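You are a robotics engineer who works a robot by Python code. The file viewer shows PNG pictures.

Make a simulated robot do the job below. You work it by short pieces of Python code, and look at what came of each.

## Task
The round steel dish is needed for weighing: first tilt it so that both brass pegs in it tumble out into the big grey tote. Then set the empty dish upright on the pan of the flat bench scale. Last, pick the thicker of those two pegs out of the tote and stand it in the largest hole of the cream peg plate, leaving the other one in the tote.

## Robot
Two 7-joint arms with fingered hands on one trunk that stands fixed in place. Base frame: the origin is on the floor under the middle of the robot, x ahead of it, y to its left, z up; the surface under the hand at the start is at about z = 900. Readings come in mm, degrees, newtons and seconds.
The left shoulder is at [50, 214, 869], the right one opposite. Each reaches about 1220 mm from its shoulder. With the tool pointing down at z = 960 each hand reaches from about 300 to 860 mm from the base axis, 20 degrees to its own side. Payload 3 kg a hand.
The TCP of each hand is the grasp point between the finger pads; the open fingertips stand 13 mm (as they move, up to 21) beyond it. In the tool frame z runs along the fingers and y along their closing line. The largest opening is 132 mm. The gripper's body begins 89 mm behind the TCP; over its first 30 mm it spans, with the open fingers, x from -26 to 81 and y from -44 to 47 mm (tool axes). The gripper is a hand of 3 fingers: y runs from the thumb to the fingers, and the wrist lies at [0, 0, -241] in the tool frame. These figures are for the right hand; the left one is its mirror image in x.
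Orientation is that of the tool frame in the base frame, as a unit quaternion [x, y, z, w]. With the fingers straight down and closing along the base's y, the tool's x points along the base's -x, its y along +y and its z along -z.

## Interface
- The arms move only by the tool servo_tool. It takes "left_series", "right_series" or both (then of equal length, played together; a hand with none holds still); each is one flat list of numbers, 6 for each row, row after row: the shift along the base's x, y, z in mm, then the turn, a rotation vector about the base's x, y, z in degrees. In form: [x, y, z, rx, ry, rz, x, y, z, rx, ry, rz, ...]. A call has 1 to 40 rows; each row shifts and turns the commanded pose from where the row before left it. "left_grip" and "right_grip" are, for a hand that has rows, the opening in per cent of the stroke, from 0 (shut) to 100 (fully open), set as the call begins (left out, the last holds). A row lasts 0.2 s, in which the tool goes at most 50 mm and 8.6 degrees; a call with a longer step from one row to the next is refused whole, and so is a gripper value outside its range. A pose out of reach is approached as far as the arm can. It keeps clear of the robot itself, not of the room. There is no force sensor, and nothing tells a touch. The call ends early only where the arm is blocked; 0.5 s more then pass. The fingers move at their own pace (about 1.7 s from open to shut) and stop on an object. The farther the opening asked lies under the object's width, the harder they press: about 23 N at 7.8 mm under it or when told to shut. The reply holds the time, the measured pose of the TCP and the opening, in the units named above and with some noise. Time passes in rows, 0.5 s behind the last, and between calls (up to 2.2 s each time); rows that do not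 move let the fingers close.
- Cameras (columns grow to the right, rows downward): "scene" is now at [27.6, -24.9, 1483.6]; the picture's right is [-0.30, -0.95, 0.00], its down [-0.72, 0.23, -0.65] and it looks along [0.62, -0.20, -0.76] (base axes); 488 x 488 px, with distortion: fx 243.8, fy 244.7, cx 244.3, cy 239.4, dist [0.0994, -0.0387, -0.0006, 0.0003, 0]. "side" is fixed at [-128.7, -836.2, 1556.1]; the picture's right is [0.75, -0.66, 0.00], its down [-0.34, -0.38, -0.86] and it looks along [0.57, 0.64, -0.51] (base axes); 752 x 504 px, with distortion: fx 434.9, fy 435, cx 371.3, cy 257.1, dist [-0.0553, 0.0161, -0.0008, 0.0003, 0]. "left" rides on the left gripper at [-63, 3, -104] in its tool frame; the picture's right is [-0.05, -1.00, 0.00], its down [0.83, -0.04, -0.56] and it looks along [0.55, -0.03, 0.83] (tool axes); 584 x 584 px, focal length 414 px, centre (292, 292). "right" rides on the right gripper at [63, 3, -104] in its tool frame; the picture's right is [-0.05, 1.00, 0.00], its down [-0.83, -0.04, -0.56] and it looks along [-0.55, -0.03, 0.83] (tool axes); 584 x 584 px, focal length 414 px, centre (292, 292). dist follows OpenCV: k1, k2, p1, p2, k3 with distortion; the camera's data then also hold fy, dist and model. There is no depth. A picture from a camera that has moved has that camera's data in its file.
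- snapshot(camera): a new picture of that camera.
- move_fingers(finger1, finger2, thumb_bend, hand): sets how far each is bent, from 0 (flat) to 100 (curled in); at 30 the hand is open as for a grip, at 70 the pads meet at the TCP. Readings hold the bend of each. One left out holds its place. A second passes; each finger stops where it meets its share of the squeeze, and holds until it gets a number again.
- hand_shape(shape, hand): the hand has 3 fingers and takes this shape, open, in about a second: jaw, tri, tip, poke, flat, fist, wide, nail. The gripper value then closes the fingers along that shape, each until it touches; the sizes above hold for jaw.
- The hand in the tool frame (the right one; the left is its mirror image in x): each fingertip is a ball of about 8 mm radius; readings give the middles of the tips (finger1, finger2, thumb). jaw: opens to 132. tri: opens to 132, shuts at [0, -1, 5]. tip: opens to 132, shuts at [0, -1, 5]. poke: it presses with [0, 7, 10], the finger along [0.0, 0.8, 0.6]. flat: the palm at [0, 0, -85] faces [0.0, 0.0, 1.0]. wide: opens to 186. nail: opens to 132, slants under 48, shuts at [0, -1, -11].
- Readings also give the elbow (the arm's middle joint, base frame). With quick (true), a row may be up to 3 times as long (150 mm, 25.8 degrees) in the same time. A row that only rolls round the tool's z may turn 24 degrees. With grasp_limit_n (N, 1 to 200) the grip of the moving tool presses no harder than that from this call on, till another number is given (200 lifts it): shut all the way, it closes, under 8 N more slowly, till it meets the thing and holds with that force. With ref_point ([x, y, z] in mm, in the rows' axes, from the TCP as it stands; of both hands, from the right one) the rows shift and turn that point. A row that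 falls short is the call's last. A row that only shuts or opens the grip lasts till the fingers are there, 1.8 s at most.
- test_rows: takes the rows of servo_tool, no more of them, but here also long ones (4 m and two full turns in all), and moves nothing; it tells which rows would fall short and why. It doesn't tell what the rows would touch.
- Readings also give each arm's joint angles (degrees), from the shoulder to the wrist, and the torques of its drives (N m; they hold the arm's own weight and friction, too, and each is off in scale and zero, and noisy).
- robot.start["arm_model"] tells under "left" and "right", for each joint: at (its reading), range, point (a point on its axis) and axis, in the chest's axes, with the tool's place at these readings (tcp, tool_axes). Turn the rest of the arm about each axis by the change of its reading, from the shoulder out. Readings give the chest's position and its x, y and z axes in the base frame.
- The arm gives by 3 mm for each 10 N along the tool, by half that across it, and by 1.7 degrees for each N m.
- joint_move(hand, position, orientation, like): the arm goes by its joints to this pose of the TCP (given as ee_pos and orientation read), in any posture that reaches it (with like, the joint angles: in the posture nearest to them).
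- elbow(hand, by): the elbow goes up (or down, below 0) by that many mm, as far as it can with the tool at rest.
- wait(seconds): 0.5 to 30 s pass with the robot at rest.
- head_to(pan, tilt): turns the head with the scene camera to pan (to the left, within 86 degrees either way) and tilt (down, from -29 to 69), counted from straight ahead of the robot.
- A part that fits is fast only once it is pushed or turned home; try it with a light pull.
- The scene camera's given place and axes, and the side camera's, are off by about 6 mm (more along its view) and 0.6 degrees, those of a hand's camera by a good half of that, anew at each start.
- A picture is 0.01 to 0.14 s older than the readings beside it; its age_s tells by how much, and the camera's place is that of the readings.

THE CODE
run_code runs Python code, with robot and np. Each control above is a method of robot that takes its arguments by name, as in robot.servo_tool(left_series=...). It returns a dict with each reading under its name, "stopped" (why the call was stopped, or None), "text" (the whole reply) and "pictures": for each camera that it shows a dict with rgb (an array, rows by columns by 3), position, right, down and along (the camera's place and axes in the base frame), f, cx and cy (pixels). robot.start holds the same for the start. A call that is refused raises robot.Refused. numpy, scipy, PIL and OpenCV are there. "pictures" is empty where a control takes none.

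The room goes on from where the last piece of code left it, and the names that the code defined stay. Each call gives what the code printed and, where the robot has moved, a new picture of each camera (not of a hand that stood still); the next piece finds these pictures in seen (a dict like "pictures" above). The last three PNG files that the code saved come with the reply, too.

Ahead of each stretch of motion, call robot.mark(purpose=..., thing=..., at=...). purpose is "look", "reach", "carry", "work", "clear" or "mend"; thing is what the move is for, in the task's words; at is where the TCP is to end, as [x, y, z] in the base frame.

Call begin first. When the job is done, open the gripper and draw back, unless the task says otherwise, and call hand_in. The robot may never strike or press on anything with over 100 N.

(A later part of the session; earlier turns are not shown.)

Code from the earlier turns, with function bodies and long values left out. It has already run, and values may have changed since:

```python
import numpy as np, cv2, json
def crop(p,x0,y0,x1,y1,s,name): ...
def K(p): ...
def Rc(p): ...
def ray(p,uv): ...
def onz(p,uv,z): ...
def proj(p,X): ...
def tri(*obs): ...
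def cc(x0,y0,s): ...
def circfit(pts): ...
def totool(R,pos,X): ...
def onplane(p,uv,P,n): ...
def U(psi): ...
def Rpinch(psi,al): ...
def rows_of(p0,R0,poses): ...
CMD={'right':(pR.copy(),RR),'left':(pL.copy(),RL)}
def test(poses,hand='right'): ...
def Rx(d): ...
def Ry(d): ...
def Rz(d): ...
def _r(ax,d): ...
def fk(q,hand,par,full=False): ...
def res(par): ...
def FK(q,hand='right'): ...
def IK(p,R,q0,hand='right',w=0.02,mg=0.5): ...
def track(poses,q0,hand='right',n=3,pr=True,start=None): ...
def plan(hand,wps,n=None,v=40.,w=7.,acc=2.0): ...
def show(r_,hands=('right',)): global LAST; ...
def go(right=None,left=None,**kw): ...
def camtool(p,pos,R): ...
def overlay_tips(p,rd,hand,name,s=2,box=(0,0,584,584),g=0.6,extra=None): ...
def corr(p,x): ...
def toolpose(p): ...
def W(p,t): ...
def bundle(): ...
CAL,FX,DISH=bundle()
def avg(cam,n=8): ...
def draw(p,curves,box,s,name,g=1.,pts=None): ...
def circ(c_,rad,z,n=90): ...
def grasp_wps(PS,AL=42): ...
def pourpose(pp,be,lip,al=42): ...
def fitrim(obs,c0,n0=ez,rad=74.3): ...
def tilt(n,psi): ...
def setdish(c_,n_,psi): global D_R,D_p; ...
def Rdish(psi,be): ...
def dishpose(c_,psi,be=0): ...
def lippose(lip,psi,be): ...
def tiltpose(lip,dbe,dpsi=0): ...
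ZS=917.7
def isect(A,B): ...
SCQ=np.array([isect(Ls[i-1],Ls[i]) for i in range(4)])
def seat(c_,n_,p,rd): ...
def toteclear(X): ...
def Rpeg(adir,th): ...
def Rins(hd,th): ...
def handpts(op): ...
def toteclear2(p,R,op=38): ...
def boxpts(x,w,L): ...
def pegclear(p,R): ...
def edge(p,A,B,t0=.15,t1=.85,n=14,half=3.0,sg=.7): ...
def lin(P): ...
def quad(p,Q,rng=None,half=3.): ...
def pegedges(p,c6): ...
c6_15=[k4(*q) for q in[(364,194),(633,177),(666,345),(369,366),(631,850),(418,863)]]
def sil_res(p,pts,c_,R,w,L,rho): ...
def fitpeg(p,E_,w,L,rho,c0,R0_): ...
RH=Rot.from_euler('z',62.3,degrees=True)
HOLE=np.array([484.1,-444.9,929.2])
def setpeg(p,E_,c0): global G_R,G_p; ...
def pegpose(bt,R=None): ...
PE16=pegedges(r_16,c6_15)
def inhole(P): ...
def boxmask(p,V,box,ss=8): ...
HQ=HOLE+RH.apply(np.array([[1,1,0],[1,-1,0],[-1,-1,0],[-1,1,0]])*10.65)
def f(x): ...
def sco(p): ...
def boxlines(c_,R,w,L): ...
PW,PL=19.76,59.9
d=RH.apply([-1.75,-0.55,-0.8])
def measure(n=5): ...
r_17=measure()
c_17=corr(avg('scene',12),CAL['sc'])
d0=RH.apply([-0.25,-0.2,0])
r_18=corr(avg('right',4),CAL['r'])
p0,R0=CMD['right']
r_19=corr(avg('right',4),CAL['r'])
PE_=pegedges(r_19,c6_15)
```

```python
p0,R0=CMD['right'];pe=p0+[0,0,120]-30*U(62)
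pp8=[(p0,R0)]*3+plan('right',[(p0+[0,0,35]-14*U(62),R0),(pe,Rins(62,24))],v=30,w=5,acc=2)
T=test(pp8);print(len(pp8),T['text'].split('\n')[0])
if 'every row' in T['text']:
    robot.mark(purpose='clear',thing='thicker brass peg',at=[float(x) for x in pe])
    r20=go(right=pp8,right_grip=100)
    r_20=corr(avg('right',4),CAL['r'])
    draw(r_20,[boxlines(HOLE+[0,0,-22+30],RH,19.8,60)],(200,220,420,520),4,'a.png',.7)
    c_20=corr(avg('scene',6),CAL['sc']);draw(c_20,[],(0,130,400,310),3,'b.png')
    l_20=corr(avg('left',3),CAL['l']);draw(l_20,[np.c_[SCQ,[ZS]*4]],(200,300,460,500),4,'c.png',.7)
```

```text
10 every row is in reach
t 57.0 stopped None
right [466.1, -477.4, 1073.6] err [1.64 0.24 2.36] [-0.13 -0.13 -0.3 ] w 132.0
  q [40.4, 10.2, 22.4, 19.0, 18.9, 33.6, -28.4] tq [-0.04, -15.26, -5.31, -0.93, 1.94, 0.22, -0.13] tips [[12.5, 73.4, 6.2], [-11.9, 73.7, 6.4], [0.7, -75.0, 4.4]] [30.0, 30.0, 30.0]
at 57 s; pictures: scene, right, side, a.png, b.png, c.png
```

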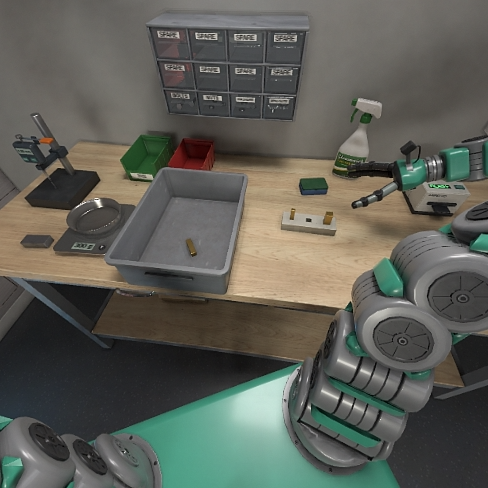

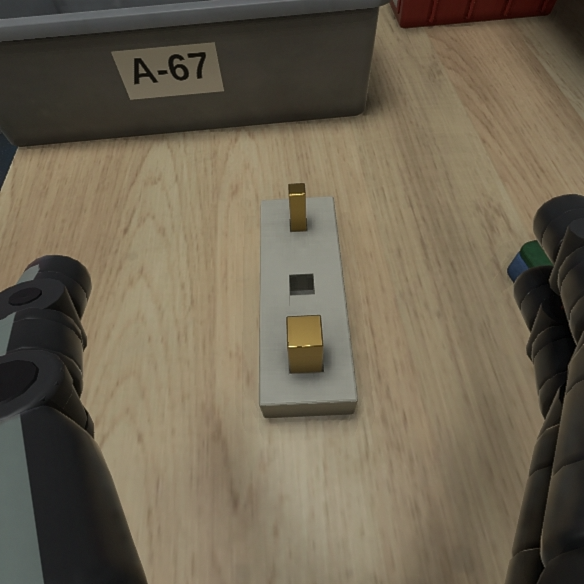

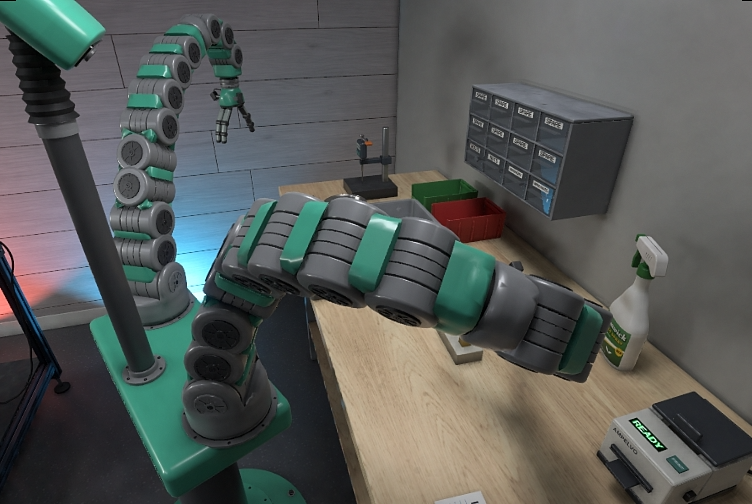

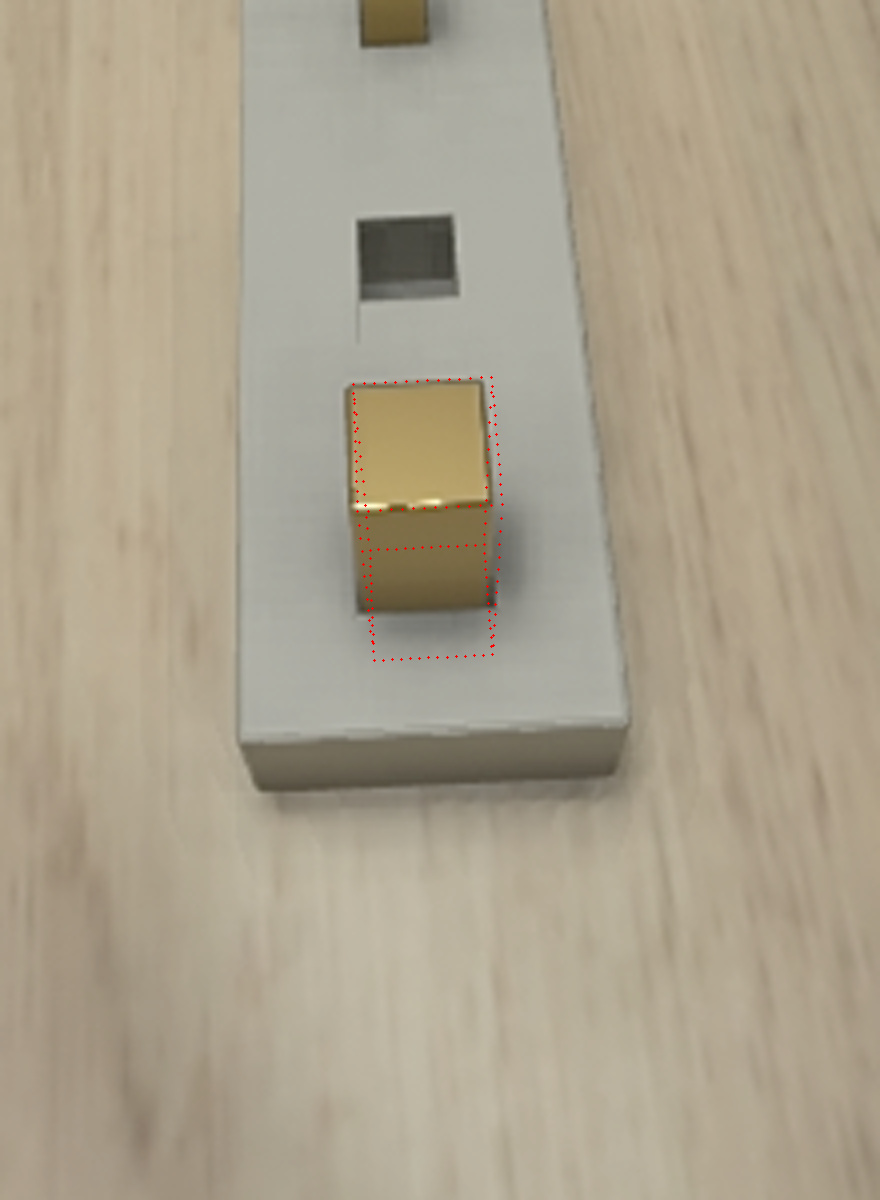

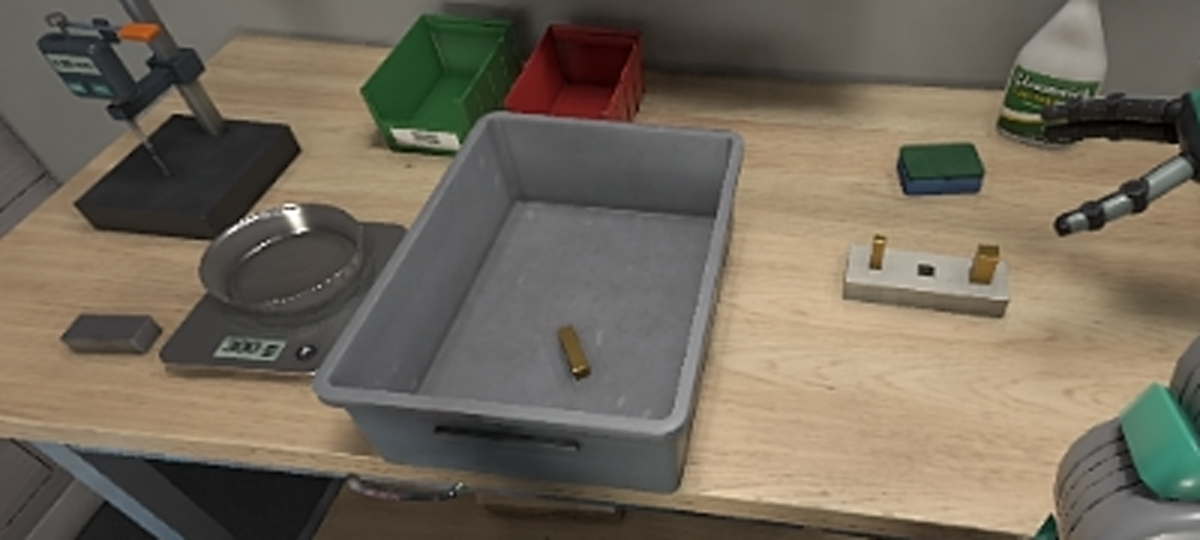

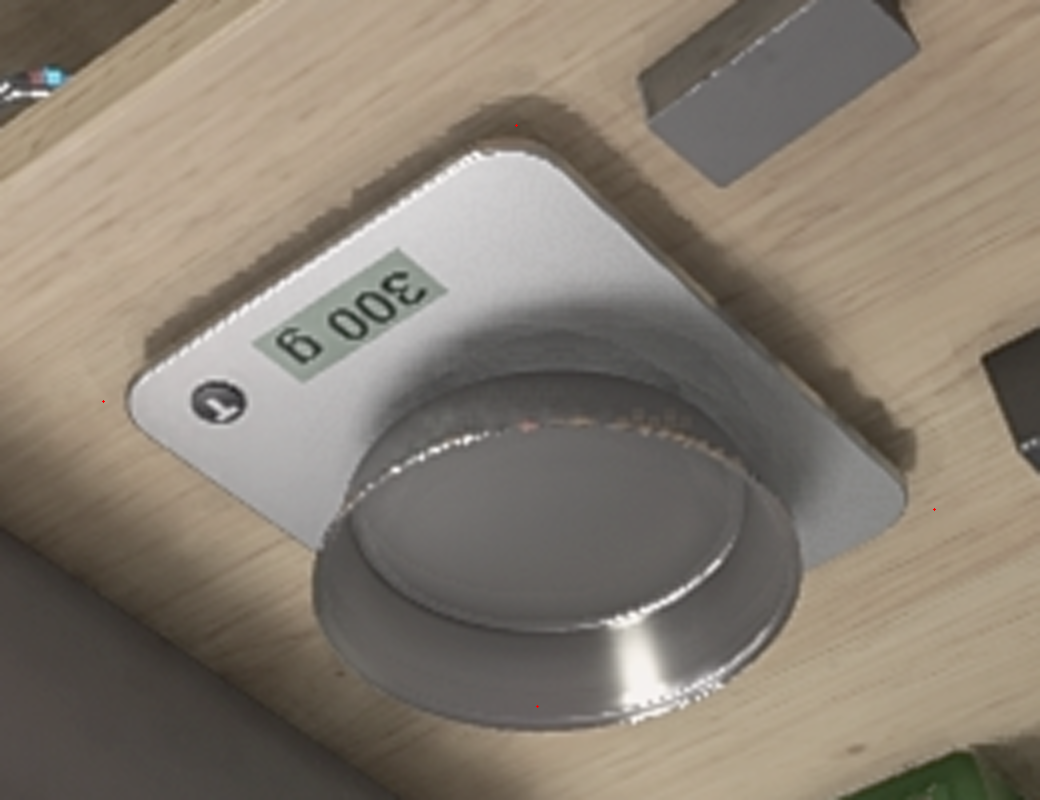

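Request:
hand_in()

```text
Handed in.
```

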